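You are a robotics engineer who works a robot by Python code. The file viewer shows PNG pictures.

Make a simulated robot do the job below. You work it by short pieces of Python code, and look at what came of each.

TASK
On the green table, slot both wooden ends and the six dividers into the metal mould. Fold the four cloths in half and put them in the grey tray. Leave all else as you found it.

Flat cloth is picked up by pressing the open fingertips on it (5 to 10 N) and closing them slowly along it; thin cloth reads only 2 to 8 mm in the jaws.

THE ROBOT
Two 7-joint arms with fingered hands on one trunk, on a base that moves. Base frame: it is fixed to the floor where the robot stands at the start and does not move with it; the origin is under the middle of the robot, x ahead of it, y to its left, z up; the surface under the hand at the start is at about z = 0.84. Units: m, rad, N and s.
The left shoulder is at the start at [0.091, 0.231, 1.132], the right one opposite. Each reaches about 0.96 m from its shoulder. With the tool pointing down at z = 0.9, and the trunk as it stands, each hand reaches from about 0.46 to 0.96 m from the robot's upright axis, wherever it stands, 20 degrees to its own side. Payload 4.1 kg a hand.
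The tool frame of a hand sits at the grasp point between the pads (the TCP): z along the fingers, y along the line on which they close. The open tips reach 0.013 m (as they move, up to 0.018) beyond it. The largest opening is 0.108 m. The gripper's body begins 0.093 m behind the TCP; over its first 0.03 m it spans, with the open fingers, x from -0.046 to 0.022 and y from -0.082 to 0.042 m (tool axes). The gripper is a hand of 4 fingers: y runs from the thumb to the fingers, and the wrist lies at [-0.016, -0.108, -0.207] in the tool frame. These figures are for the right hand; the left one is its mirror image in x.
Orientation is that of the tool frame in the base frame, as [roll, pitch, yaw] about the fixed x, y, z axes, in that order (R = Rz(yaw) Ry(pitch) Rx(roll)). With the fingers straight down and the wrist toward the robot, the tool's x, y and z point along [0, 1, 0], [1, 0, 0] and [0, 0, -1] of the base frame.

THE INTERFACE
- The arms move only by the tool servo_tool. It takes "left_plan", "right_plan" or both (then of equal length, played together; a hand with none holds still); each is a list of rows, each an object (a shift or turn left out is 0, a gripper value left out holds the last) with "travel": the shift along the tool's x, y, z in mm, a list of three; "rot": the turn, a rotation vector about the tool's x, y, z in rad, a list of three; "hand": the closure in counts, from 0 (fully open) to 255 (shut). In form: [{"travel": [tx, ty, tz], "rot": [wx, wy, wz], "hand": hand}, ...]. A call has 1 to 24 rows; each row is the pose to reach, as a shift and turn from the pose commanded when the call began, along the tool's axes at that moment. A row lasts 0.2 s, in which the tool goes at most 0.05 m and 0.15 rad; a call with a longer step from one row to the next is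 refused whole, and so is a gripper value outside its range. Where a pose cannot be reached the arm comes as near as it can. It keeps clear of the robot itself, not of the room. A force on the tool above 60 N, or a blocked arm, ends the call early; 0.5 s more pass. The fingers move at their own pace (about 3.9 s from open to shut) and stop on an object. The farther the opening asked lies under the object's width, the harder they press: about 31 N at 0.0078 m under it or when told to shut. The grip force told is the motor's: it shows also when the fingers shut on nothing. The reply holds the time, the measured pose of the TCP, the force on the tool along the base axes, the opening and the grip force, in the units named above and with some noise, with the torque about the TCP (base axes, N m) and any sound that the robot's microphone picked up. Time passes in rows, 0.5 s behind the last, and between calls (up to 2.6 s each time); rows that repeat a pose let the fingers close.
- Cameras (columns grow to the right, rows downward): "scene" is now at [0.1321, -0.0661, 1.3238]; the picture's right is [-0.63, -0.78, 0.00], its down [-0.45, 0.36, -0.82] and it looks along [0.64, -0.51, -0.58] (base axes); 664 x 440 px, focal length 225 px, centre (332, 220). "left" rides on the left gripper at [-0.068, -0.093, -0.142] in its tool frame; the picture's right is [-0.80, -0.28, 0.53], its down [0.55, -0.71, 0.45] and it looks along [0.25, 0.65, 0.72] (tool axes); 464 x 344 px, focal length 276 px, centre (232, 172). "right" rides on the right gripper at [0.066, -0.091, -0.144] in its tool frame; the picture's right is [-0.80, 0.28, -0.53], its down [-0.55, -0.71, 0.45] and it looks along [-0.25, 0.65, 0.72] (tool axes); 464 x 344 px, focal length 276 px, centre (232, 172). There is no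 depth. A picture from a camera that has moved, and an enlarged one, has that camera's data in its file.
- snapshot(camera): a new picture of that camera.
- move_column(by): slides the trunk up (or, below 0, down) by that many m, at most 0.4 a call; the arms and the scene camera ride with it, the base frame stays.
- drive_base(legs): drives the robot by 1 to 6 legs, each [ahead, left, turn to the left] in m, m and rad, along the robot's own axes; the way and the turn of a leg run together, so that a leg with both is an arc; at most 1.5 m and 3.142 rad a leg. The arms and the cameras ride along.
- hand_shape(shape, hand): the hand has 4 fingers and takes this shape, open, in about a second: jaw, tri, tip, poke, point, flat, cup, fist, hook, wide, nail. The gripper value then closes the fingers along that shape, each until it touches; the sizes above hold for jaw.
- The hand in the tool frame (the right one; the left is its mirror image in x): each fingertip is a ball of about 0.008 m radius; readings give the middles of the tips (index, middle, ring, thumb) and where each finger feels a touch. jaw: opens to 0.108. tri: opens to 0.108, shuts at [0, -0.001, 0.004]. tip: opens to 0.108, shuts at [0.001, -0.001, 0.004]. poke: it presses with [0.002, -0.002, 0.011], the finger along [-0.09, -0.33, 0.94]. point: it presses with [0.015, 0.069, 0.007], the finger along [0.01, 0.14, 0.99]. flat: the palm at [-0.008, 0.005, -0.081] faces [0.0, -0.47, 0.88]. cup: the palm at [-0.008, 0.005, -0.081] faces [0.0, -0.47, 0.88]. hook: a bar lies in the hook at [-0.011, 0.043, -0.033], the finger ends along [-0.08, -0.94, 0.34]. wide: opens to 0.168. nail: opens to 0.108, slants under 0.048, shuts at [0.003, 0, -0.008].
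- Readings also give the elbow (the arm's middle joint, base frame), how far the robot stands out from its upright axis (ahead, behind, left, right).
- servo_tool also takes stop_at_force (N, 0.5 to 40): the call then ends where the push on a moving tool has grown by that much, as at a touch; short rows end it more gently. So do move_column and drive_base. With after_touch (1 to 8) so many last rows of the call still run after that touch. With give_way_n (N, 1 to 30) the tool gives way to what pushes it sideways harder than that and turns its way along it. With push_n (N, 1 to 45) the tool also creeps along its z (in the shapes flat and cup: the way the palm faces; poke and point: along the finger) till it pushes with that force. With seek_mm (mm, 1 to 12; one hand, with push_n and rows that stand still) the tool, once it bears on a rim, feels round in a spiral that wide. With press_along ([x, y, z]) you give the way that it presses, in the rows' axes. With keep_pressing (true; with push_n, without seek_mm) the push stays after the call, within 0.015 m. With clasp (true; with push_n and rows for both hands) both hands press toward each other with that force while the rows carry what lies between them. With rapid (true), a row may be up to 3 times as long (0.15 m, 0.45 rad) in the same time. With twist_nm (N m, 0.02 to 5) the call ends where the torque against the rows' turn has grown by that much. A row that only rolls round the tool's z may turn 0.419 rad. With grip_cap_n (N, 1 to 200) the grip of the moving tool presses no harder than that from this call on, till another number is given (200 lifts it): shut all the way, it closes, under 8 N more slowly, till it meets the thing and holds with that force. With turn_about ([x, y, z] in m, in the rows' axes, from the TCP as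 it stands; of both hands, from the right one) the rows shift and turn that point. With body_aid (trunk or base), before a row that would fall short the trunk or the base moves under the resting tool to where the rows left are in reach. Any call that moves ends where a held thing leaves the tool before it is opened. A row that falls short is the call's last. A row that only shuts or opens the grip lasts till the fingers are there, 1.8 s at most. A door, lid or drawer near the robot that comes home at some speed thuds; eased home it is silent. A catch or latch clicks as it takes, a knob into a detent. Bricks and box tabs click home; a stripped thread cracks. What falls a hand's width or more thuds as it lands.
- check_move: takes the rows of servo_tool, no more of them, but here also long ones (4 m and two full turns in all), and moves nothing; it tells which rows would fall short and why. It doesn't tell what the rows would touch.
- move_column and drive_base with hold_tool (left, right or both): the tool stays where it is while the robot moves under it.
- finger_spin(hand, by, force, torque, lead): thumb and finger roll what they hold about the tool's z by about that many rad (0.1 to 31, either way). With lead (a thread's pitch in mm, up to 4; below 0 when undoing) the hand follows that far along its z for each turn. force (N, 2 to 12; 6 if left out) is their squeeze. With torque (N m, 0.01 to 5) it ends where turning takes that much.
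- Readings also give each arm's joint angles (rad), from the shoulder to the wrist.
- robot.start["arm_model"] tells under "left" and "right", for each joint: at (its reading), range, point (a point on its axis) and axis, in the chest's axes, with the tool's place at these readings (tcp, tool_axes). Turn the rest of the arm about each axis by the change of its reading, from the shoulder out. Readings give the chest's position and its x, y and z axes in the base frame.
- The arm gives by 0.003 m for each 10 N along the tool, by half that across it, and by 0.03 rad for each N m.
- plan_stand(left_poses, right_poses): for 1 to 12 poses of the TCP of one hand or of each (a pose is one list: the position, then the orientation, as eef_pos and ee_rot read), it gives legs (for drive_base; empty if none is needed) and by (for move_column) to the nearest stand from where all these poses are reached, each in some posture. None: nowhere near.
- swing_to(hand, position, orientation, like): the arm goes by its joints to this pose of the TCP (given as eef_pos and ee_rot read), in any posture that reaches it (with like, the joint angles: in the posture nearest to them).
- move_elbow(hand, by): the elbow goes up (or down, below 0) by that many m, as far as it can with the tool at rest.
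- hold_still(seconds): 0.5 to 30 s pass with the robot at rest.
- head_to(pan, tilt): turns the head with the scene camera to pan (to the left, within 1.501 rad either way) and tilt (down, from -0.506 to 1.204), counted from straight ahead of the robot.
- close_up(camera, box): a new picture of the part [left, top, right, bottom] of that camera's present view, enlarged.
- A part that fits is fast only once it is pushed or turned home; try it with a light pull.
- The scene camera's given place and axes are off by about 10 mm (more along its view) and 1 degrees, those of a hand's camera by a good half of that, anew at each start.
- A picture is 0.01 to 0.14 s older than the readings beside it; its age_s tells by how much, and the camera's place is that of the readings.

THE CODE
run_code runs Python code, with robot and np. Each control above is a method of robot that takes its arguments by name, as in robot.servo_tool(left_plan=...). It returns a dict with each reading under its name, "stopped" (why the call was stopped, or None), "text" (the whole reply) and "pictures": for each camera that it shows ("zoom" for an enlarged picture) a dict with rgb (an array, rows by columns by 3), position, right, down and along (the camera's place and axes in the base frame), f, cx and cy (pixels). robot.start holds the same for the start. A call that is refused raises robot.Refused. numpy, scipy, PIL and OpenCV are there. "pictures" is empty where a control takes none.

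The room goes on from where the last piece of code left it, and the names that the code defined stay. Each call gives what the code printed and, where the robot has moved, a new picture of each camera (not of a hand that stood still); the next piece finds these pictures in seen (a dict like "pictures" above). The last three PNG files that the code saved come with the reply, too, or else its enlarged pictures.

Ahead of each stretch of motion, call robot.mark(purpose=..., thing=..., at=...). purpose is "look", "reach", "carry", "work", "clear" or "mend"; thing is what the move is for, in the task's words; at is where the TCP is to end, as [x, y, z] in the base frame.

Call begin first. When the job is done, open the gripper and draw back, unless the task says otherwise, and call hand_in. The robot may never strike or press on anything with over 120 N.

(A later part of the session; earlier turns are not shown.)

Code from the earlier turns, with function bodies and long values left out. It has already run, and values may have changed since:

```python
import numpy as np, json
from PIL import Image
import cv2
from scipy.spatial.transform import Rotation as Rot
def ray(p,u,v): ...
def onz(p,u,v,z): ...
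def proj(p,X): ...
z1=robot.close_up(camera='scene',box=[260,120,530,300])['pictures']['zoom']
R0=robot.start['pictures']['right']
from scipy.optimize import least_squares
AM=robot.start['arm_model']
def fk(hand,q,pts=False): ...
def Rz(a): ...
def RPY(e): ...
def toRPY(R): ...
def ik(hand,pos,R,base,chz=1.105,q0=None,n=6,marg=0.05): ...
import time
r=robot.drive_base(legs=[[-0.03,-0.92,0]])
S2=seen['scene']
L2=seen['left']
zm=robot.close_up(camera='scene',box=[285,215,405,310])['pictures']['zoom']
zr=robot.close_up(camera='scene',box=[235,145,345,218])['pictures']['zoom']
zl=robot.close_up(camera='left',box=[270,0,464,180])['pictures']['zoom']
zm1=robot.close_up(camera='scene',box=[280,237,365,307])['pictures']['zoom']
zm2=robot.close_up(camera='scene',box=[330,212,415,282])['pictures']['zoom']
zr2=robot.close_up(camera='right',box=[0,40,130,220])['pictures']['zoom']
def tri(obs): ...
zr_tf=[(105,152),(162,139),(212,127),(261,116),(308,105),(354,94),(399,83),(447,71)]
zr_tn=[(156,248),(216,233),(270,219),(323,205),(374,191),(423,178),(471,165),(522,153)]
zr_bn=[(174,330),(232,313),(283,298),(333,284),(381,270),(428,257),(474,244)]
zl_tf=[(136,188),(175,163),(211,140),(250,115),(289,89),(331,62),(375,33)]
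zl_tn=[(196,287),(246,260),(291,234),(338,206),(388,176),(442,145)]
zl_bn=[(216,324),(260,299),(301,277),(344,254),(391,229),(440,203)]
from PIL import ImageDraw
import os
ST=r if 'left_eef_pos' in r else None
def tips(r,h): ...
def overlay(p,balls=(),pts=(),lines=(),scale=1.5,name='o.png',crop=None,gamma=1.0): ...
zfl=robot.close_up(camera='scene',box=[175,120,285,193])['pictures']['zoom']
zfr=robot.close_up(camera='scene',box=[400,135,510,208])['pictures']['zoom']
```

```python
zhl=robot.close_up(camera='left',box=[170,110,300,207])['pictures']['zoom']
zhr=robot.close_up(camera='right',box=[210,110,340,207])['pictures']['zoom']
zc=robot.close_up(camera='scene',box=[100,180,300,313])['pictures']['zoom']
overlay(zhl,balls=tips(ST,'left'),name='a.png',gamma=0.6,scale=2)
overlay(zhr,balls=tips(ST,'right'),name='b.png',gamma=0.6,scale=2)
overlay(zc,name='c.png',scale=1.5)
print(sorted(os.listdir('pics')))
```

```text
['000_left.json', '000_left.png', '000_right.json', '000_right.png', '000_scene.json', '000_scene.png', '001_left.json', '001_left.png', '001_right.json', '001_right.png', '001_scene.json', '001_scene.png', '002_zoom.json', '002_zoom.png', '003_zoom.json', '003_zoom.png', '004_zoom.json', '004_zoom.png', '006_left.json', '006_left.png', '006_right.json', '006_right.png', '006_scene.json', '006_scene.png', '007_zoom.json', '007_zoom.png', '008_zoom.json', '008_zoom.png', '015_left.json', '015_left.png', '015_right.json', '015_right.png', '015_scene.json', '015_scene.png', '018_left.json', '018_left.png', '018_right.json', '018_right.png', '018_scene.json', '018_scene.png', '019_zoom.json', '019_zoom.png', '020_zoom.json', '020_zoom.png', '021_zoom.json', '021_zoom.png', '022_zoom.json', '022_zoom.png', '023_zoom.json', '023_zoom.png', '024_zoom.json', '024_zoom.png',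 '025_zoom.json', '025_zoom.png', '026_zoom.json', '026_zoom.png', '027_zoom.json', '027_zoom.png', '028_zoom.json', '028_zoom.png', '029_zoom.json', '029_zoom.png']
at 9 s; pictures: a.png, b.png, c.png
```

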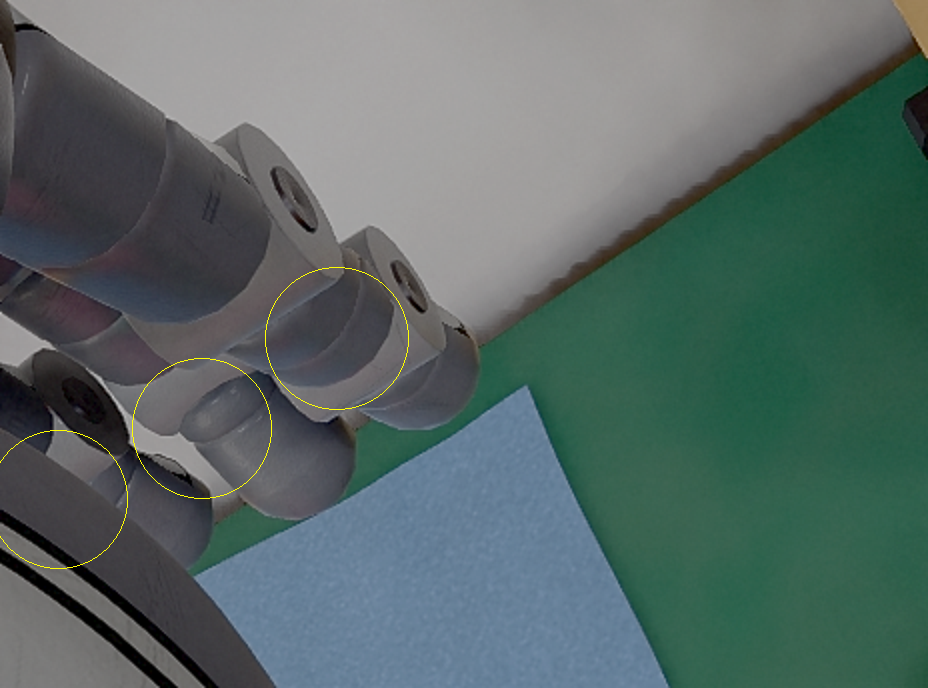

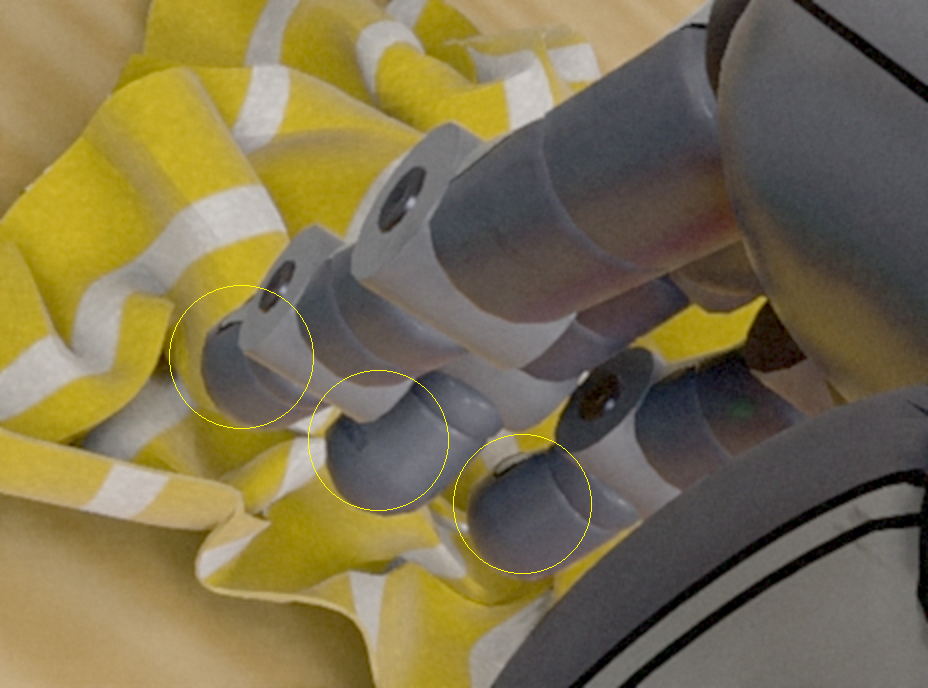

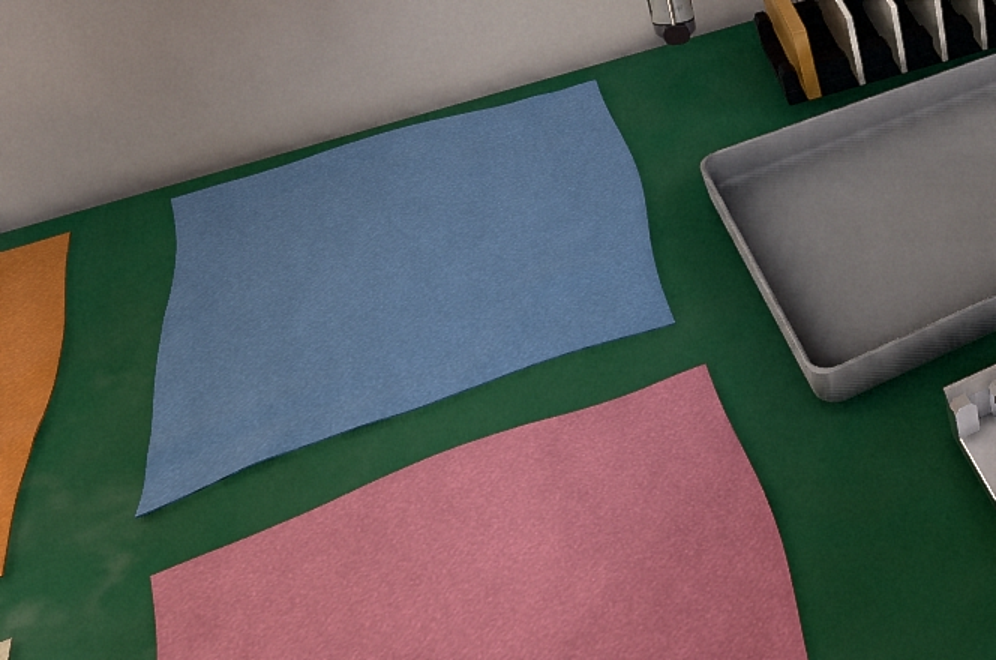

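```python
def load(n):
    j=json.load(open(f'pics/{n}.json')); j['rgb']=np.array(Image.open(f'pics/{n}.png').convert('RGB'))
    for k in ('position','right','down','along'): j[k]=np.array(j[k])
    return j
print({k:v for k,v in load('008_zoom').items() if k!='rgb'})
z3=load('003_zoom'); z7=load('007_zoom'); z8=load('008_zoom'); L0=robot.start['pictures']['left']
CAL={'scene':np.zeros(6),'left':np.zeros(6),'right':np.zeros(6)}
def cal(p,cam,c=None):
    c=CAL[cam] if c is None else c
    R=np.array([p['right'],p['down'],p['along']]).T
    U,_,Vt=np.linalg.svd(R); R=U@Vt
    q=dict(p); q['position']=np.array(p['position'])+R@c[:3]
    R2_=R@Rot.from_rotvec(c[3:]).as_matrix(); q['right'],q['down'],q['along']=R2_.T
    return q
OBS=[]  # (pic,cam,name or 3D,u,v,sigma px)
def ob(p,cam,d,s=1.0,sig=1.0):
    for k,(u,v) in d.items(): OBS.append((p,cam,k,u/s,v/s,sig))
KN={}
tl_=tips(ST,'left'); tr_=tips(ST,'right')
for i,n in enumerate('imrt'): KN['L'+n]=tl_[i]; KN['R'+n]=tr_[i]
ob(zfl,'scene',dict(Lr=(337,372),Lm=(413,370)),1.5,2); ob(zfl,'scene',dict(Lt=(548,588)),1.5,4)
ob(zfr,'scene',dict(Ri=(231,368),Rm=(273,353),Rr=(318,322)),1.5,2); ob(zfr,'scene',dict(Rt=(648,564)),1.5,4)
ob(zhl,'left',dict(Li=(417,367),Lm=(293,456),Lr=(150,519)),2,2.5)
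ob(zhr,'right',dict(Ri=(266,364),Rm=(389,452),Rr=(532,516)),2,2.5)
ob(z1,'scene',dict(o1=(72,189),o2=(189,150),o3=(280,208),o4=(156,264),c1=(176,277),c2=(299,217),c3=(443,305),c4=(312,399),p1=(320,206),p3=(546,227),p4=(460,288),b1=(206,141),b2=(293,112),b3=(389,156),b4=(298,196)),1,1)
ob(z8,'scene',dict(o1=(69,252),o2=(218,146),o3=(355,163),o4=(243,278),c1=(273,278),c2=(380,163),c3=(527,180),c4=(461,307),p1=(393,145),p3=(574,89),p4=(535,162),b1=(238,129),b2=(324,66)),1,1)
ob(zc,'scene',dict(o2=(70,232),b1=(171,198),b2=(596,80),b3=(675,322),b4=(135,517),p1=(150,576),p2=(706,364),c2=(11,638)),1.5,1)
ob(S2,'scene',dict(p3=(272,343),p4=(118,427)),1,1)
ob(R0,'right',dict(o1=(221,35),o4=(162,90),c1=(153,107),c4=(0,260)),1,1)
ob(L2,'left',dict(b3=(597,627)),2,0.7); ob(zhl,'left',dict(b2=(527,385)),2,1.5)
for nm,A,B in (('tf',zr_tf,zl_tf),('tn',zr_tn,zl_tn),('bn',zr_bn,zl_bn)):
    ob(zr,'scene',{f'{nm}{i}':a for i,a in enumerate(A)},1,1.5); ob(zl,'left',{f'{nm}{i}':a for i,a in enumerate(B)},1,1.2)
ob(zm,'scene',dict(mFL=(76,199),mFR=(448,33),mNL=(189,391),mNR=(590,167)),1,1.2)
ob(zm2,'scene',dict(mFR=(317,64),mNR=(509,246)),1,1.5); ob(zm1,'scene',dict(mFL=(126,132),mNL=(278,393)),1,1.5)
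ob(zr2,'right',dict(mFR=(162,152)),1,1.2)
ob(z3,'scene',dict(mFL=(394,277),mNL=(533,337)),1,2.5)
def structure(P,ex):
    r=[]
    zt=ex[0]
    for k in P:
        if len(k)==2 and k[0] in 'ocpb' and k[1] in '1234': r.append((P[k][2]-zt-0.001)/0.0015)
        if k[:2] in('tf','tn'): r.append((P[k][2]-ex[1])/0.0007)
        if k[:2]=='bn': r+=list((P[k][:2]-P['tn'+k[2]][:2])/0.002)
        if k in('mFL','mFR','mNL','mNR'): r.append((P[k][2]-ex[2])/0.0003)
    r.append((zt-0.84)/0.01)
    r.append((P['mFL']-P['mFR'])@(P['mFL']-P['mNL'])/0.25/0.0005); r+=list((P['mFL']-P['mFR']-P['mNL']+P['mNR'])[:2]/0.0005)
    return r
def BA(verbose=True):
    names=sorted({o[2] for o in OBS if o[2] not in KN})
    x0=[]
    for n in names:
        if n in PT: x0+=list(PT[n]); continue
        o=[o for o in OBS if o[2]==n][0]; x0+=list(onz(cal(o[0],o[1]),o[3],o[4],0.91 if n[0]=='t' else 0.85))
    x0=np.r_[CAL['scene'],CAL['left'],CAL['right'],EX,x0]; ne=len(EX)
    def f(x,det=False):
        C=dict(scene=x[:6],left=x[6:12],right=x[12:18]); ex=x[18:18+ne]; P={n:x[18+ne+3*i:21+ne+3*i] for i,n in enumerate(names)}
        cache={}; r=[]
        for p,cam,k,u,v,s in OBS:
            if id(p) not in cache: cache[id(p)]=cal(p,cam,C[cam])
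            r+=list((proj(cache[id(p)],KN[k] if k in KN else P[k])-[u,v])/s)
        if det: return C,ex,P,np.array(r).reshape(-1,2)
        r+=list(C['scene']/[.01,.01,.015,.017,.017,.017])
        for h in('left','right'): r+=list(C[h]/[.006,.006,.008,.01,.01,.01])
        return np.array(r+structure(P,ex))
    s=least_squares(f,x0,loss='soft_l1',f_scale=2,x_scale=0.01)
    C,ex,P,res=f(s.x,True); CAL.update(C); PT.update(P); EX[:]=ex
    if verbose:
        print('cost',s.cost,'ex',ex); [print(k,v) for k,v in C.items()]
        for o,e in zip(OBS,res):
            if np.abs(e).max()>2: print('res',o[1],o[2],e*o[5])
PT={}; EX=np.array([0.84,0.91,0.87])
t=time.time(); BA(); print(time.time()-t)
for k,v in PT.items(): print(k,v)
```

```text
{'position': array([ 0.0652, -0.0963,  1.3103]), 'right': array([-0.9925, -0.122 ,  0.0026]), 'down': array([-0.0853,  0.6789, -0.7292]), 'along': array([ 0.0872, -0.724 , -0.6843]), 'f': 481.5, 'cx': 646.9, 'cy': 236.1, 'age_s': 0.024}
cost 29.948243005833127 ex [0.8397 0.9053 0.8777]
scene [-0.     -0.0055 -0.0083 -0.0318  0.026   0.0024]
left [-0.0095 -0.0039 -0.0037 -0.0049 -0.0012  0.0019]
right [-0.0015 -0.0031 -0.0032 -0.0094 -0.0027 -0.0067]
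5.61696720123291
b1 [ 0.8469 -0.7498  0.8414]
b2 [ 0.836  -0.9982  0.8403]
b3 [ 0.5834 -0.9821  0.8407]
b4 [ 0.5978 -0.7323  0.841 ]
bn0 [ 0.7207 -1.117   0.8515]
bn1 [ 0.7186 -1.1507  0.8515]
bn2 [ 0.716  -1.1805  0.8518]
bn3 [ 0.7139 -1.2105  0.8511]
bn4 [ 0.7114 -1.2409  0.8512]
bn5 [ 0.7088 -1.2711  0.851 ]
bn6 [ 0.7066 -1.3009  0.8505]
c1 [ 0.5697 -0.44    0.8403]
c2 [ 0.5563 -0.6874  0.8405]
c3 [ 0.3049 -0.6739  0.8408]
c4 [ 0.3186 -0.425   0.839 ]
mFL [ 0.4339 -1.0805  0.8778]
mFR [ 0.4276 -1.3293  0.8776]
mNL [ 0.3095 -1.0773  0.8775]
mNR [ 0.3037 -1.3262  0.8777]
o1 [ 0.8603 -0.4504  0.8404]
o2 [ 0.8437 -0.6992  0.8412]
o3 [ 0.5944 -0.6826  0.8406]
o4 [ 0.6074 -0.4352  0.841 ]
p1 [ 0.5575 -0.7384  0.8411]
p2 [ 0.5445 -0.9878  0.8407]
p3 [ 0.2929 -0.9704  0.8405]
p4 [ 0.3068 -0.7228  0.8409]
tf0 [ 0.8304 -1.1276  0.9053]
tf1 [ 0.8272 -1.1609  0.9053]
tf2 [ 0.8244 -1.1906  0.9053]
tf3 [ 0.8214 -1.2209  0.9053]
tf4 [ 0.8192 -1.2505  0.9053]
tf5 [ 0.8165 -1.2803  0.9053]
tf6 [ 0.8142 -1.3104  0.9053]
tf7 [ 0.8126 -1.3439  0.9053]
tn0 [ 0.7205 -1.118   0.9055]
tn1 [ 0.7173 -1.1513  0.9054]
tn2 [ 0.7149 -1.1811  0.9054]
tn3 [ 0.713  -1.211   0.9053]
tn4 [ 0.7113 -1.2411  0.9053]
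tn5 [ 0.709  -1.271   0.9052]
tn6 [ 0.7064 -1.3012  0.9053]
tn7 [ 0.7022 -1.3332  0.9053]
at 9 s; pictures: none, as the robot has not moved
```

```python
mc=np.mean([PT[k] for k in('mFL','mFR','mNL','mNR')],0)
ey=(PT['mFL']+PT['mNL']-PT['mFR']-PT['mNR']); ey[2]=0; ey/=np.linalg.norm(ey); ex_=np.cross(ey,[0,0,1])
print(mc,ex_,np.degrees(np.arctan2(ex_[1],ex_[0])))
def rect(p,O,U,V,nu,nv,res,name=None,gamma=1.0,grid=None):
    uu,vv=np.meshgrid((np.arange(nu)+.5)*res,(np.arange(nv)+.5)*res)
    X=np.array(O)+uu[...,None]*np.array(U)+vv[...,None]*np.array(V)-p['position']
    z=X@p['along']; mx=(p['cx']+p['f']*(X@p['right'])/z-.5).astype(np.float32); my=(p['cy']+p['f']*(X@p['down'])/z-.5).astype(np.float32)
    a=cv2.remap(np.ascontiguousarray(p['rgb']),mx,my,cv2.INTER_CUBIC); a[z<=0]=0
    if gamma!=1: a=(255*(a/255.)**gamma).astype(np.uint8)
    if name: Image.fromarray(a).save(name)
    return a
zmc=cal(zm,'scene')
# top view at wall-top height; 0.25 mm/px; centre at (540,300)
rect(zmc,mc+ey*0.135+ex_*0.075,-ey,-ex_,1080,600,0.00025,'a.png')
overlay(cal(zm1,'scene'),name='b.png',crop=(110,40,400,220),scale=3.5)
overlay(cal(zm1,'scene'),name='c.png',crop=(240,240,530,440),scale=3.5)
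```

```text
[ 0.3687 -1.2033  0.8777] [ 0.9997 -0.0244  0.    ] -1.3971419647326908
at 9 s; pictures: a.png, b.png, c.png
```

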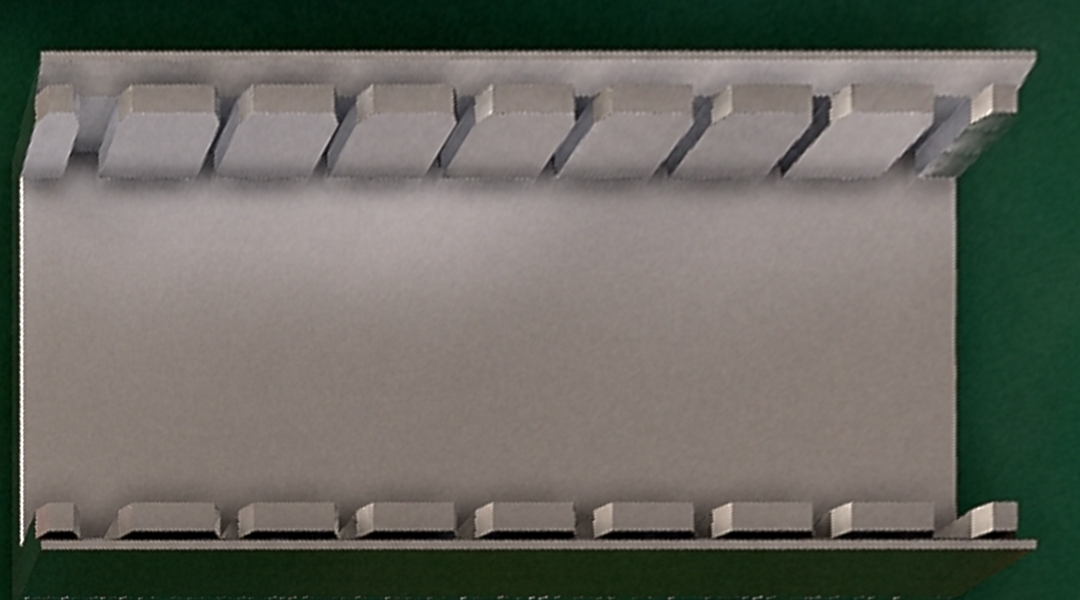

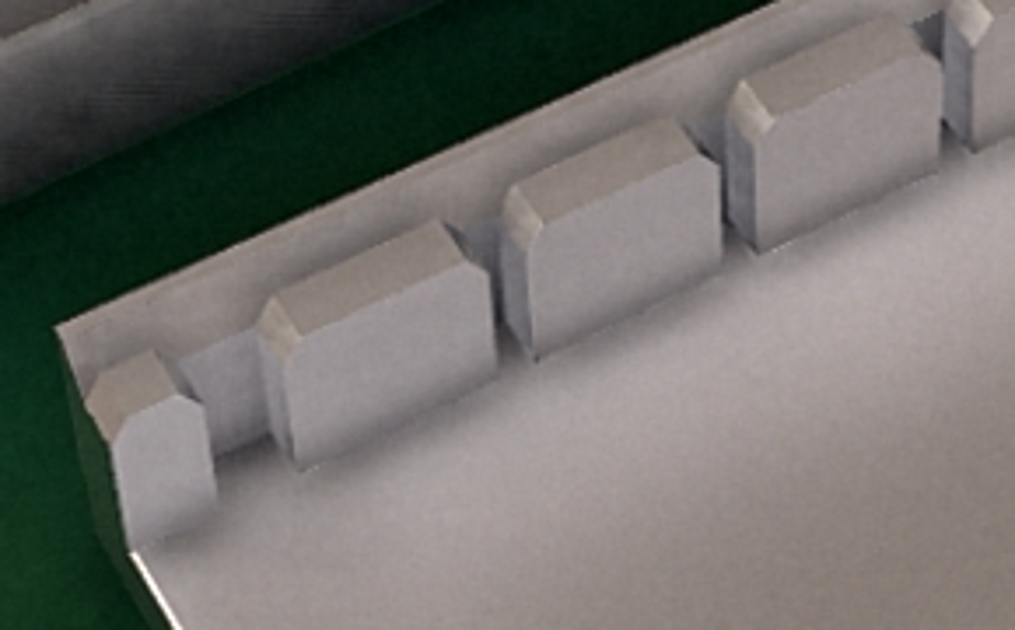

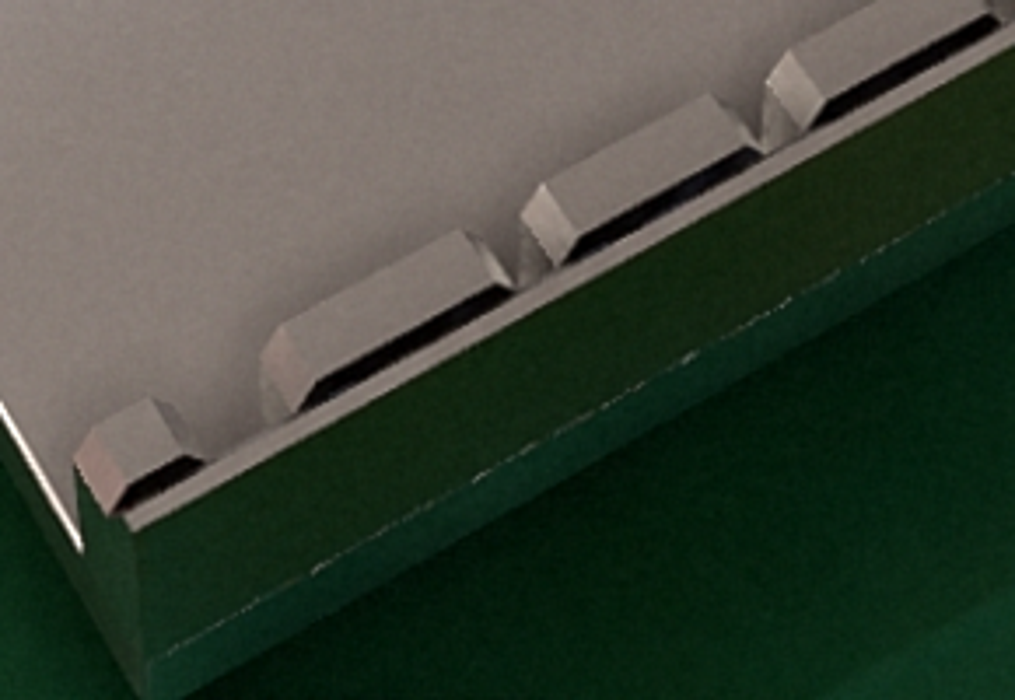

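```python
base=ST['robot x, y, heading']
def Rtool(yaw,lean=0,roll=0):
    # lean>0: fingers point ahead (+x at yaw 0)
    return Rz(yaw)@Rot.from_euler('y',-lean).as_matrix()@Rot.from_euler('x',roll).as_matrix()@RPY([np.pi,0,0])
def margin(hand,q):
    rg=np.array(AM[hand]['range']); return np.minimum(q-rg[:,0],rg[:,1]-q)
def ikbest(hand,pos,R,base,chz=1.105,n=8):
    for m in (0.4,0.25,0.12,0.03):
        o=ik(hand,pos,R,base,chz,n=n,marg=m)
        if o[0][0]<1e-3: return m,o[0][1]
    return -round(o[0][0],3),o[0][1]
P4=[([0.775,-1.123,0.895],-0.087),([0.757,-1.339,0.895],-0.087),([0.371,-1.095,0.895],-0.024),([0.366,-1.312,0.895],-0.024),([0.57,-1.2,0.98],-0.05)]
for hand in ('right','left'):
  for chz in (1.105,1.25):
    for lean in (0,0.25):
        print(hand,chz,lean,[ikbest(hand,p,Rtool(y,lean),base,chz,n=3)[0] for p,y in P4])
```

```text
right 1.105 0 [0.25, 0.4, 0.12, 0.25, 0.25]
right 1.105 0.25 [0.25, 0.4, 0.25, 0.12, 0.4]
right 1.25 0 [np.float64(-0.019), 0.4, 0.25, 0.03, 0.4]
right 1.25 0.25 [0.25, 0.4, 0.03, 0.12, 0.25]
left 1.105 0 [np.float64(-0.09), np.float64(-0.197), 0.4, 0.25, 0.4]
left 1.105 0.25 [np.float64(-0.034), np.float64(-0.157), 0.4, 0.25, 0.4]
left 1.25 0 [np.float64(-0.11), np.float64(-0.225), 0.4, 0.25, 0.4]
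left 1.25 0.25 [np.float64(-0.07), np.float64(-0.187), 0.4, 0.12, 0.25]
at 9 s; pictures: none, as the robot has not moved
```

```python
from scipy.spatial.transform import Slerp
from scipy.interpolate import CubicSpline, PchipInterpolator
def pose(h,r=None):
    r=r or ST; return np.array(r[h+'_eef_pos']),RPY(r[h+'_ee_rot'])
def row(h,p,R,hand=None,ref=None):
    p0,R0_=ref or pose(h)
    d=dict(travel=[float(x) for x in R0_.T@(np.array(p)-p0)*1000],rot=[float(x) for x in Rot.from_matrix(R0_.T@R).as_rotvec()])
    if hand is not None: d['hand']=float(hand)
    return d
def upd(r):
    global ST
    if 'right_eef_pos' in r: ST=r
    return r
def brief(h=None,r=None):
    r=r or ST
    if r.get('stopped'): print('STOPPED',r['stopped'])
    for hh in ([h] if h else ['left','right']):
        print(hh,'t',r['time_s'],'pos',r[hh+'_eef_pos'],'rot',r[hh+'_ee_rot'],'F',r[hh+'_ft_force'],'w',r[hh+'_width'],'grip',r[hh+'_finger_force'],'q',r[hh+'_joint angles'])
    std={'stopped','text','time_s','pictures','trunk travel left (down, up)','robot x, y, heading','stands out','chest position','chest axes','head pan, tilt'}
    for k in r:
        if k not in std and not any(k==a+b for a in('left_','right_') for b in('eef_pos','ee_rot','ft_force','ft_torque','width','finger_force','shape','fingertips','joint angles','elbow')): print('  ',k,':',r[k])
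W=[([0.45,-1.35,1.03],Rtool(0.9)),([0.6,-1.22,1.02],Rtool(0.3)),([0.775,-1.123,0.98],Rtool(-0.087)),([0.775,-1.123,0.895],Rtool(-0.087)),([0.775,-1.123,0.98],Rtool(-0.087)),([0.57,-1.22,0.98],Rtool(-0.05)),([0.366,-1.312,0.95],Rtool(-0.024)),([0.366,-1.312,0.895],Rtool(-0.024)),([0.366,-1.312,0.95],Rtool(-0.024)),([0.757,-1.339,0.98],Rtool(-0.087)),([0.757,-1.339,0.895],Rtool(-0.087)),([0.757,-1.339,0.98],Rtool(-0.087)),([0.371,-1.095,0.95],Rtool(-0.024)),([0.371,-1.095,0.895],Rtool(-0.024))]
print(robot.check_move(right_plan=[row('right',p,R) for p,R in W])['text'])
q=np.array(ST['right_joint angles'])
for p,R in W:
    o=ik('right',p,R,base,q0=q,n=1,marg=0.1)[0]; q=o[1]; print(p,round(o[0],4),q,fk('right',q,True)[2][[3,5]]+ST['chest position'])
```

```text
right hand would fall short: row 2, 3, 4, 5, 6, 7, 8, 9, 10, 11, 12, 13, 14 (row 2: joint 2 at its end (1 is at the shoulder); short by 0.05 m and 0.157 rad; another posture of the arm reaches the last pose; with body_aid the robot looks for a place from which the rows are in reach)
right fingertips at the last pose, as now bent (base frame): [[0.378, -1.155, 0.892], [0.358, -1.155, 0.892], [0.34, -1.155, 0.896], [0.364, -1.032, 0.894]]
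[0.45, -1.35, 1.03] 0.0 [-0.7835  2.0182  0.9128  2.4088  1.2568 -1.3942  1.7325] [[ 0.0927 -1.5086  1.2655]
 [ 0.3574 -1.2912  1.2367]]
[0.6, -1.22, 1.02] 0.1195 [-1.0519  2.4656  1.1929  2.079   1.4892 -1.5303  2.3424] [[ 0.2314 -1.417   1.3098]
 [ 0.479  -1.1875  1.2437]]
[0.775, -1.123, 0.98] 0.3909 [-1.0519  2.4656  1.1459  1.9941  1.5451 -1.3368  2.6148] [[ 0.2317 -1.4177  1.3086]
 [ 0.5015 -1.2156  1.24  ]]
[0.775, -1.123, 0.895] 0.4144 [-1.0519  2.4656  1.0176  2.0533  1.4885 -1.2098  2.6796] [[ 0.2321 -1.4199  1.3052]
 [ 0.4935 -1.2262  1.1935]]
[0.775, -1.123, 0.98] 0.3909 [-1.0519  2.4656  1.1459  1.9941  1.5451 -1.3368  2.6148] [[ 0.2317 -1.4177  1.3086]
 [ 0.5015 -1.2156  1.24  ]]
[0.57, -1.22, 0.98] 0.1428 [-1.0519  2.4656  1.1603  2.1237  1.6403 -1.597   2.682 ] [[ 0.2316 -1.4175  1.309 ]
 [ 0.4727 -1.1896  1.2179]]
[0.366, -1.312, 0.95] 0.0468 [-1.0519  2.3384  1.0697  2.4133  1.6602 -1.7234  2.8266] [[ 0.1971 -1.4513  1.2957]
 [ 0.3945 -1.2036  1.1615]]
[0.366, -1.312, 0.895] 0.0495 [-1.0519  2.4424  0.856   2.4133  1.5466 -1.5361  2.902 ] [[ 0.2258 -1.4291  1.2993]
 [ 0.397  -1.2048  1.1025]]
[0.366, -1.312, 0.95] 0.0468 [-1.0519  2.3384  1.0697  2.4133  1.6602 -1.7234  2.8266] [[ 0.1971 -1.4513  1.2957]
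 [ 0.3945 -1.2036  1.1615]]
[0.757, -1.339, 0.98] 0.2564 [-1.0519  2.4656  0.961   1.7665  1.5005 -1.3271  2.3817] [[ 0.2321 -1.4209  1.3037]
 [ 0.5466 -1.306   1.2246]]
[0.757, -1.339, 0.895] 0.2845 [-1.0519  2.4656  0.8241  1.8447  1.4534 -1.1785  2.4743] [[ 0.2318 -1.4236  1.3003]
 [ 0.5322 -1.3157  1.172 ]]
[0.757, -1.339, 0.98] 0.2564 [-1.0519  2.4656  0.961   1.7666  1.5004 -1.3271  2.3818] [[ 0.2321 -1.4209  1.3037]
 [ 0.5466 -1.306   1.2246]]
[0.371, -1.095, 0.95] 0.1785 [-1.0519  2.4656  1.3847  2.4133  1.9558 -1.662   2.902 ] [[ 0.2297 -1.4144  1.315 ]
 [ 0.3789 -1.12    1.2193]]
[0.371, -1.095, 0.895] 0.2071 [-1.0519  2.4656  1.2446  2.4133  1.8823 -1.5461  2.902 ] [[ 0.231  -1.4162  1.3112]
 [ 0.39   -1.1387  1.1852]]
at 9 s; pictures: scene
```

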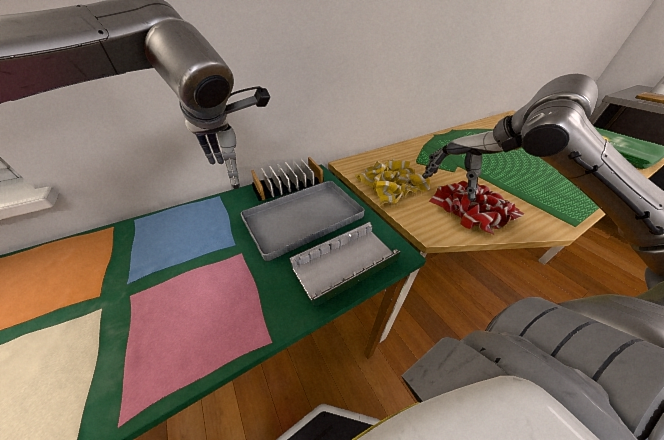

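```python
def track(hand,W,q,base,chz=1.105,marg=0.08,show=False):
    Q=[];E=[]
    for p,R in W:
        o=ik(hand,p,R,base,chz,q0=q,n=1,marg=marg)[0]; q=o[1]; Q.append(q);E.append(o[0])
        if show: print(np.array(p),round(o[0],4),q.round(2),(fk(hand,q,True)[2][[3,5]]@Rz(base[2]).T+[base[0],base[1],chz]).round(2).tolist())
    return np.array(Q),np.array(E)
for p,y in [P4[0],P4[3]]:
    o=ik('right',p,Rtool(y),base,n=30,marg=0.1)
    print(p)
    for e,q in sorted([x for x in o if x[0]<1e-3],key=lambda x:x[1][0]): print(q.round(2),(fk('right',q,True)[2][[3,5]]+ST['chest position']).round(2).tolist())
```

```text
[0.775, -1.123, 0.895]
[ 1.47  0.01  0.76  0.48  1.97  1.83 -1.64] [[0.43, -1.08, 1.09], [0.77, -1.01, 1.1]]
[ 1.51  0.14 -1.16  0.33  0.86 -1.84  2.05] [[0.43, -1.08, 1.09], [0.77, -1.01, 1.1]]
[ 1.51  0.15 -1.18  0.34  0.89 -1.84  2.06] [[0.43, -1.08, 1.09], [0.77, -1.01, 1.1]]
[ 1.51  0.17 -1.22  0.38  0.93 -1.84  2.08] [[0.44, -1.09, 1.09], [0.77, -1.01, 1.1]]
[ 1.51  0.14 -1.18  0.33  0.88 -1.84  2.05] [[0.43, -1.08, 1.09], [0.77, -1.01, 1.1]]
[ 1.51  0.16 -1.21  0.35  0.92 -1.84  2.07] [[0.43, -1.08, 1.09], [0.77, -1.01, 1.1]]
[ 1.53  0.21 -1.35  0.45  1.07 -1.84  2.13] [[0.44, -1.1, 1.1], [0.77, -1.01, 1.1]]
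[ 1.61  0.25 -1.7   0.53  1.44 -1.76  2.2 ] [[0.44, -1.11, 1.12], [0.77, -1.01, 1.1]]
[ 1.64 -0.05  1.63  0.48  1.16  1.62 -1.64] [[0.43, -1.05, 1.12], [0.77, -1.01, 1.1]]
[ 1.67 -0.02  1.81  0.42  1.    1.6  -1.59] [[0.43, -1.06, 1.13], [0.77, -1.01, 1.1]]
[ 1.67 -0.02  1.8   0.42  1.    1.6  -1.6 ] [[0.43, -1.06, 1.13], [0.77, -1.01, 1.1]]
[ 1.68  0.22 -2.01  0.52  1.76 -1.67  2.19] [[0.44, -1.09, 1.14], [0.77, -1.01, 1.1]]
[ 1.69  0.2  -2.1   0.51  1.84 -1.65  2.18] [[0.44, -1.09, 1.14], [0.77, -1.01, 1.1]]
[0.366, -1.312, 0.895]
[-0.98  2.47  0.78  2.15 -1.61  1.47 -0.49] [[0.22, -1.42, 1.31], [0.35, -1.2, 1.1]]
[-0.98  2.47  0.78  2.15 -1.61  1.47 -0.49] [[0.22, -1.42, 1.31], [0.35, -1.2, 1.1]]
[-0.98  2.47  0.78  2.15 -1.61  1.47 -0.49] [[0.22, -1.42, 1.31], [0.35, -1.2, 1.1]]
[-0.98  2.47  0.78  2.15 -1.61  1.47 -0.49] [[0.22, -1.42, 1.31], [0.35, -1.2, 1.1]]
[ 1.41  1.47 -1.46  2.28 -1.79  1.89 -0.48] [[0.23, -1.49, 1.2], [0.35, -1.2, 1.1]]
[ 1.68  1.46 -1.8   2.28 -1.76  1.76 -0.44] [[0.24, -1.48, 1.24], [0.35, -1.2, 1.1]]
[ 2.18  1.27 -2.47  2.26 -1.67  1.4  -0.38] [[0.26, -1.41, 1.34], [0.35, -1.2, 1.1]]
[ 2.18  1.27 -2.47  2.26 -1.67  1.4  -0.38] [[0.26, -1.41, 1.34], [0.35, -1.2, 1.1]]
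at 9 s; pictures: none, as the robot has not moved
```

```python
def Wset(lean):
    a=Rtool(-0.087,lean); b=Rtool(-0.024,lean)
    return [([0.366,-1.312,0.895],b),([0.366,-1.312,0.97],b),([0.57,-1.22,0.98],a),([0.775,-1.123,0.97],a),([0.775,-1.123,0.895],a),([0.757,-1.339,0.97],a),([0.757,-1.339,0.895],a),([0.57,-1.22,0.98],a),([0.371,-1.095,0.97],b),([0.371,-1.095,0.895],b)]
for nm,qs in dict(A=[1.9,1.35,-2.1,2.28,-1.7,1.6,-0.4],B=[1.9,1.35,-2.1,2.28,1.5,-1.6,2.7]).items():
  for chz in (1.0,1.105,1.2):
    for lean in (0,0.15,0.3):
        out=[]
        for m in (0.3,0.15,0.05):
            Q,E=track('right',Wset(lean),np.array(qs),base,chz,marg=m)
            out.append((m,round(E.max(),3),int(E.argmax())))
        print(nm,chz,lean,[(a,float(b),c) for a,b,c in out])
```

```text
A 1.0 0 [(0.3, 0.067, 1), (0.15, 0.032, 3), (0.05, 0.029, 3)]
A 1.0 0.15 [(0.3, 0.051, 1), (0.15, 0.0, 3), (0.05, 0.0, 3)]
A 1.0 0.3 [(0.3, 0.078, 0), (0.15, 0.021, 0), (0.05, 0.0, 3)]
A 1.105 0 [(0.3, 0.024, 3), (0.15, 0.016, 3), (0.05, 0.013, 3)]
A 1.105 0.15 [(0.3, 0.054, 0), (0.15, 0.0, 0), (0.05, 0.0, 3)]
A 1.105 0.3 [(0.3, 0.09, 0), (0.15, 0.033, 0), (0.05, 0.0, 3)]
A 1.2 0 [(0.3, 0.034, 4), (0.15, 0.022, 4), (0.05, 0.02, 4)]
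A 1.2 0.15 [(0.3, 0.052, 1), (0.15, 0.0, 3), (0.05, 0.0, 3)]
A 1.2 0.3 [(0.3, 0.087, 1), (0.15, 0.03, 1), (0.05, 0.0, 3)]
B 1.0 0 [(0.3, 0.147, 0), (0.15, 0.251, 9), (0.05, 0.185, 9)]
B 1.0 0.15 [(0.3, 0.182, 0), (0.15, 0.13, 0), (0.05, 0.094, 0)]
B 1.0 0.3 [(0.3, 0.219, 0), (0.15, 0.166, 0), (0.05, 0.129, 0)]
B 1.105 0 [(0.3, 0.165, 9), (0.15, 0.107, 0), (0.05, 0.07, 0)]
B 1.105 0.15 [(0.3, 0.211, 9), (0.15, 0.147, 0), (0.05, 0.109, 0)]
B 1.105 0.3 [(0.3, 0.262, 9), (0.15, 0.186, 0), (0.05, 0.142, 1)]
B 1.2 0 [(0.3, 0.383, 9), (0.15, 0.236, 8), (0.05, 0.178, 8)]
B 1.2 0.15 [(0.3, 0.267, 9), (0.15, 0.247, 8), (0.05, 0.216, 8)]
B 1.2 0.3 [(0.3, 0.334, 8), (0.15, 0.28, 8), (0.05, 0.242, 8)]
at 9 s; pictures: none, as the robot has not moved
```

```python
LEAN=0.15
Q,E=track('right',Wset(LEAN),np.array([1.9,1.35,-2.1,2.28,-1.7,1.6,-0.4]),base,marg=0.15,show=True)
qt=ik('right',[0.58,-1.25,1.05],Rtool(-0.087,LEAN),base,q0=Q[2],n=1,marg=0.2)[0]; print(qt)
qt=qt[1]; qa=np.array(ST['right_joint angles'])
for s in np.linspace(0,1,11):
    a,b,P=fk('right',qa+(qt-qa)*s,True); c=np.array(ST['chest position']); print(round(s,1),a+c,P[3]+c,P[5]+c)
print(robot.check_move(left_plan=[row('left',[0.56,-0.62,1.05],pose('left')[1])])['text'])
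```

```text
[ 0.366 -1.312  0.895] 0.0 [ 2.02  1.39 -2.24  2.36 -1.83  1.54 -0.24] [[0.24, -1.45, 1.3], [0.32, -1.2, 1.1]]
[ 0.366 -1.312  0.97 ] 0.0 [ 2.21  1.52 -2.18  2.35 -1.69  1.68 -0.42] [[0.18, -1.47, 1.32], [0.32, -1.2, 1.17]]
[ 0.57 -1.22  0.98] 0.0 [ 2.03  1.   -2.04  1.65 -1.52  1.62 -0.57] [[0.34, -1.34, 1.32], [0.53, -1.11, 1.18]]
[ 0.775 -1.123  0.97 ] 0.0 [ 1.8   0.38 -1.99  0.44 -1.47  1.66 -1.13] [[0.43, -1.14, 1.21], [0.73, -1.01, 1.17]]
[ 0.775 -1.123  0.895] 0.0 [ 1.71  0.35 -2.    0.45 -1.48  1.58 -1.06] [[0.44, -1.14, 1.17], [0.73, -1.01, 1.1]]
[ 0.757 -1.339  0.97 ] 0.0 [ 1.79  0.8  -2.04  0.73 -1.53  1.47 -1.23] [[0.4, -1.29, 1.24], [0.72, -1.22, 1.17]]
[ 0.757 -1.339  0.895] 0.0 [ 1.69  0.76 -2.05  0.74 -1.55  1.39 -1.15] [[0.41, -1.29, 1.2], [0.72, -1.22, 1.1]]
[ 0.57 -1.22  0.98] 0.0 [ 2.04  1.   -2.05  1.65 -1.51  1.61 -0.57] [[0.33, -1.33, 1.33], [0.53, -1.11, 1.18]]
[ 0.371 -1.095  0.97 ] 0.0 [ 2.18  0.8  -1.96  2.2  -1.28  1.56  0.06] [[0.34, -1.25, 1.37], [0.32, -0.98, 1.17]]
[ 0.371 -1.095  0.895] 0.0 [ 2.05  0.68 -2.02  2.2  -1.41  1.48  0.2 ] [[0.38, -1.22, 1.32], [0.32, -0.98, 1.1]]
(np.float64(7.010429537725428e-07), array([ 2.118 ,  1.0788, -2.0282,  1.5767, -1.5079,  1.6938, -0.7418]))
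0.0 [ 0.3337 -1.4773  1.0104] [-0.0664 -1.5304  1.0377] [ 0.2248 -1.493   1.217 ]
0.1 [ 0.4517 -1.4803  1.0388] [-0.0069 -1.5334  1.0042] [ 0.2768 -1.4927  1.1938]
0.2 [ 0.5527 -1.4533  1.0933] [ 0.0602 -1.53    0.9866] [ 0.3362 -1.4695  1.1805]
0.3 [ 0.6248 -1.3843  1.1643] [ 0.1296 -1.5199  0.9866] [ 0.3948 -1.4245  1.1793]
0.4 [ 0.6561 -1.272   1.2313] [ 0.1962 -1.5036  1.0043] [ 0.4445 -1.3621  1.1879]
0.5 [ 0.6423 -1.1332  1.264 ] [ 0.2548 -1.4822  1.0386] [ 0.4803 -1.2899  1.2009]
0.6 [ 0.5965 -1.0055  1.2365] [ 0.3012 -1.4571  1.0869] [ 0.5017 -1.218   1.212 ]
0.7 [ 0.5505 -0.9368  1.1501] [ 0.3319 -1.4297  1.146 ] [ 0.5129 -1.1577  1.2177]
0.8 [ 0.5366 -0.9621  1.0474] [ 0.3447 -1.4019  1.2119] [ 0.5211 -1.1194  1.2201]
0.9 [ 0.5591 -1.0793  0.9971] [ 0.3383 -1.3753  1.2802] [ 0.5317 -1.1103  1.2275]
1.0 [ 0.5819 -1.2444  1.0498] [ 0.3126 -1.3514  1.3462] [ 0.5439 -1.1328  1.252 ]
every row is in reach
left fingertips at the last pose, as now bent (base frame): [[0.62, -0.628, 1.047], [0.621, -0.609, 1.047], [0.621, -0.591, 1.051], [0.498, -0.611, 1.049]]
at 9 s; pictures: scene
```

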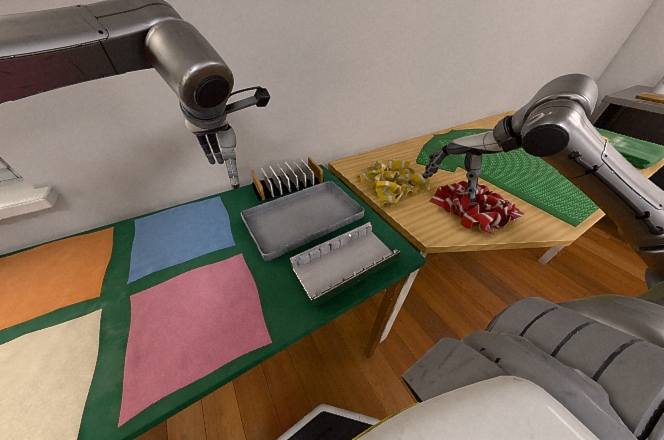

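```python
def spline(W,vmax=0.042,wmax=0.13,n=None,ease=True):
    """W: list of (p,R) incl. start; smooth path -> list of (p,R,u)"""
    P=np.array([w[0] for w in W],float); Rs=Rot.from_matrix([w[1] for w in W])
    d=np.array([max(np.linalg.norm(P[i+1]-P[i])/vmax,(Rs[i+1]*Rs[i].inv()).magnitude()/wmax,1e-3) for i in range(len(W)-1)])
    T=np.r_[0,np.cumsum(d)]
    fp=PchipInterpolator(T,P); rv=(Rs*Rs[0].inv()).as_rotvec(); fr=PchipInterpolator(T,rv)
    tt=np.linspace(0,T[-1],400); pp=fp(tt); rr=fr(tt)
    s=np.r_[0,np.cumsum(np.maximum(np.linalg.norm(np.diff(pp,axis=0),axis=1)/vmax,np.linalg.norm(np.diff(rr,axis=0),axis=1)/wmax)+1e-9)]
    N=n or max(1,int(np.ceil(s[-1]+(1.0 if ease and s[-1]>1.5 else 0))))
    w=np.ones(N)
    if ease and N>2: w[0]=w[-1]=0.5
    ss=np.cumsum(w)/w.sum()*s[-1]; ts=np.interp(ss,s,tt)
    return [(fp(t_),(Rot.from_rotvec(fr(t_))*Rs[0]).as_matrix(),np.interp(t_,T,np.arange(len(W)))) for t_ in ts]
def plan(h,W,hand=None,**k):
    S=spline([pose(h)]+list(W),**k)
    return [row(h,p,R,hand) for p,R,u in S]
def go(h,W,hand=None,vmax=0.042,wmax=0.13,extra=0,n=None,**k):
    rows=plan(h,W,hand,vmax=vmax,wmax=wmax,n=n); rows+= [rows[-1]]*extra
    r=upd(robot.servo_tool(**{h+'_plan':rows},**k)); brief(h); return r
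robot.mark(purpose='clear',thing='room for the right hand at the rack',at=[0.58,-0.66,1.05])
go('left',[([0.58,-0.66,1.05],pose('left')[1])])
tp=[0.62,-1.2,1.03]
qt=ik('right',tp,Rtool(-0.087,LEAN),base,q0=qt,n=1,marg=0.2)[0][1]
robot.mark(purpose='reach',thing='wooden end',at=tp)
r=upd(robot.swing_to(hand='right',position=tp,orientation=list(toRPY(Rtool(-0.087,LEAN))),like=list(qt))); brief('right')
r=upd(robot.hand_shape(shape='tri',hand='right')); print(r['text'])
```

```text
left t 11.9 pos [0.5791, -0.6586, 1.0505] rot [-3.138, -0.002, 1.566] F [1.1, -0.7, -0.7] w 0.1076 grip 0.1 q [1.552, 1.4, -1.182, 1.836, -1.73, 1.274, -2.3]
   left joints allow a turn about the tool's z of : [0.524, -5.76]
right t 17.6 pos [0.6197, -1.1996, 1.0294] rot [3.142, -0.148, -0.087] F [0.9, 0.7, -0.5] w 0.1079 grip 0.1 q [2.082, 0.922, -2.033, 1.44, -1.464, 1.667, -0.724]
time_s: 18.5
left_eef_pos: [0.5792, -0.6572, 1.0501]
left_ee_rot: [-3.138, -0.002, 1.566]
left_ft_force: [0.6, 0.2, -0.4]
left_ft_torque: [-0.09, 0.04, -0.02]
left_width: 0.1076
left_finger_force: 0.1
left_shape: jaw
left_fingertips: [[-0.0097, 0.061, 0.0041], [0.0096, 0.0615, 0.0037], [0.0282, 0.0619, -0.0001], [0.0075, -0.0605, 0.002]]
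left_joint angles: [1.552, 1.405, -1.182, 1.843, -1.73, 1.274, -2.297]
left_elbow: [0.261, -0.383, 1.231]
right_eef_pos: [0.6198, -1.1995, 1.0295]
right_ee_rot: [3.142, -0.148, -0.087]
right_ft_force: [0.9, 0.6, -0.5]
right_ft_torque: [-0.21, 0.17, -0.25]
right_width: 0.1053
right_finger_force: 0.0
right_shape: tri
right_fingertips: [[0.0096, 0.0607, 0.0037], [-0.01, 0.0619, 0.0039], [-0.027, -0.007, -0.0565], [-0.0063, -0.0604, 0.0019]]
right_joint angles: [2.082, 0.922, -2.033, 1.44, -1.463, 1.667, -0.724]
right_elbow: [0.347, -1.305, 1.337]
trunk travel left (down, up): [-0.612, 0.328]
robot x, y, heading: [-0.033, -0.9278, -0.006]
stands out: [0.72, 0.29, 0.62, 0.46]
chest position: [-0.0274, -0.9251, 1.1051]
chest axes: [[1.0, -0.005, -0.0043], [0.005, 1.0, -0.0007], [0.0043, 0.0006, 1.0]]
head pan, tilt: [-0.55, 0.721]
at 18 s; pictures: scene, right, left
```

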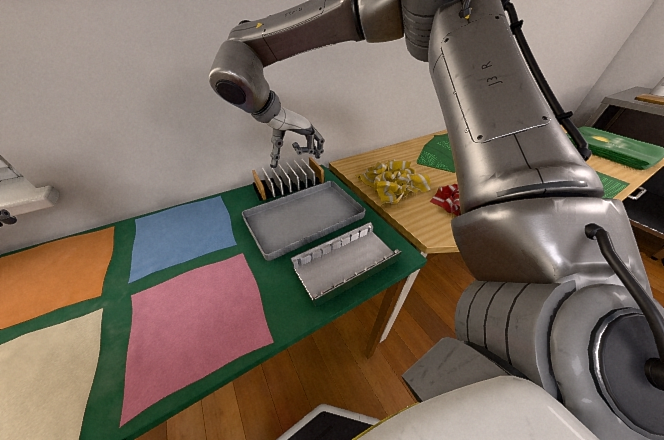

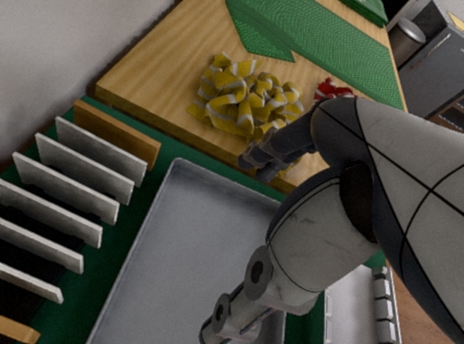

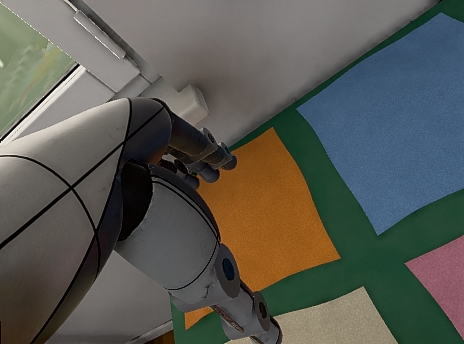

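```python
S3=seen['scene']; R3=seen['right']; L3=seen['left']; ST3=ST
za=robot.close_up(camera='right',box=[0,90,200,344])['pictures']['zoom']
zb=robot.close_up(camera='scene',box=[240,110,350,205])['pictures']['zoom']
zd=robot.close_up(camera='right',box=[290,240,430,344])['pictures']['zoom']
pl=[PT[f'tf{i}'] for i in range(8)]+[PT[f'tn{i}'] for i in range(8)]
overlay(cal(za,'right'),pts=pl,name='a.png',scale=2.5,gamma=0.8)
overlay(cal(zb,'scene'),pts=pl,balls=tips(ST,'right'),name='b.png',scale=1.5,gamma=0.8)
overlay(cal(zd,'right'),pts=[PT[k] for k in('mFL','mFR','mNL','mNR')],name='c.png',scale=2,gamma=0.8)
c=cal(zhl,'left'); print(onz(c,240,173.5,0.84),onz(c,455,30,0.84),onz(c,455,18,0.0))
c=cal(S2,'scene'); print(onz(c,0,256,0.84),onz(c,321,165,0.84),onz(c,425,260,0.84),onz(c,135,430,0.84))
```

```text
[ 0.8568 -0.9907  0.84  ] [ 0.8516 -1.1201  0.84  ] [ 1.6609 -1.1807  0.    ]
[ 0.8713 -0.4569  0.84  ] [ 0.8345 -1.4091  0.84  ] [ 0.2649 -1.3886  0.84  ] [ 0.2894 -0.744   0.84  ]
at 18 s; pictures: a.png, b.png, c.png
```

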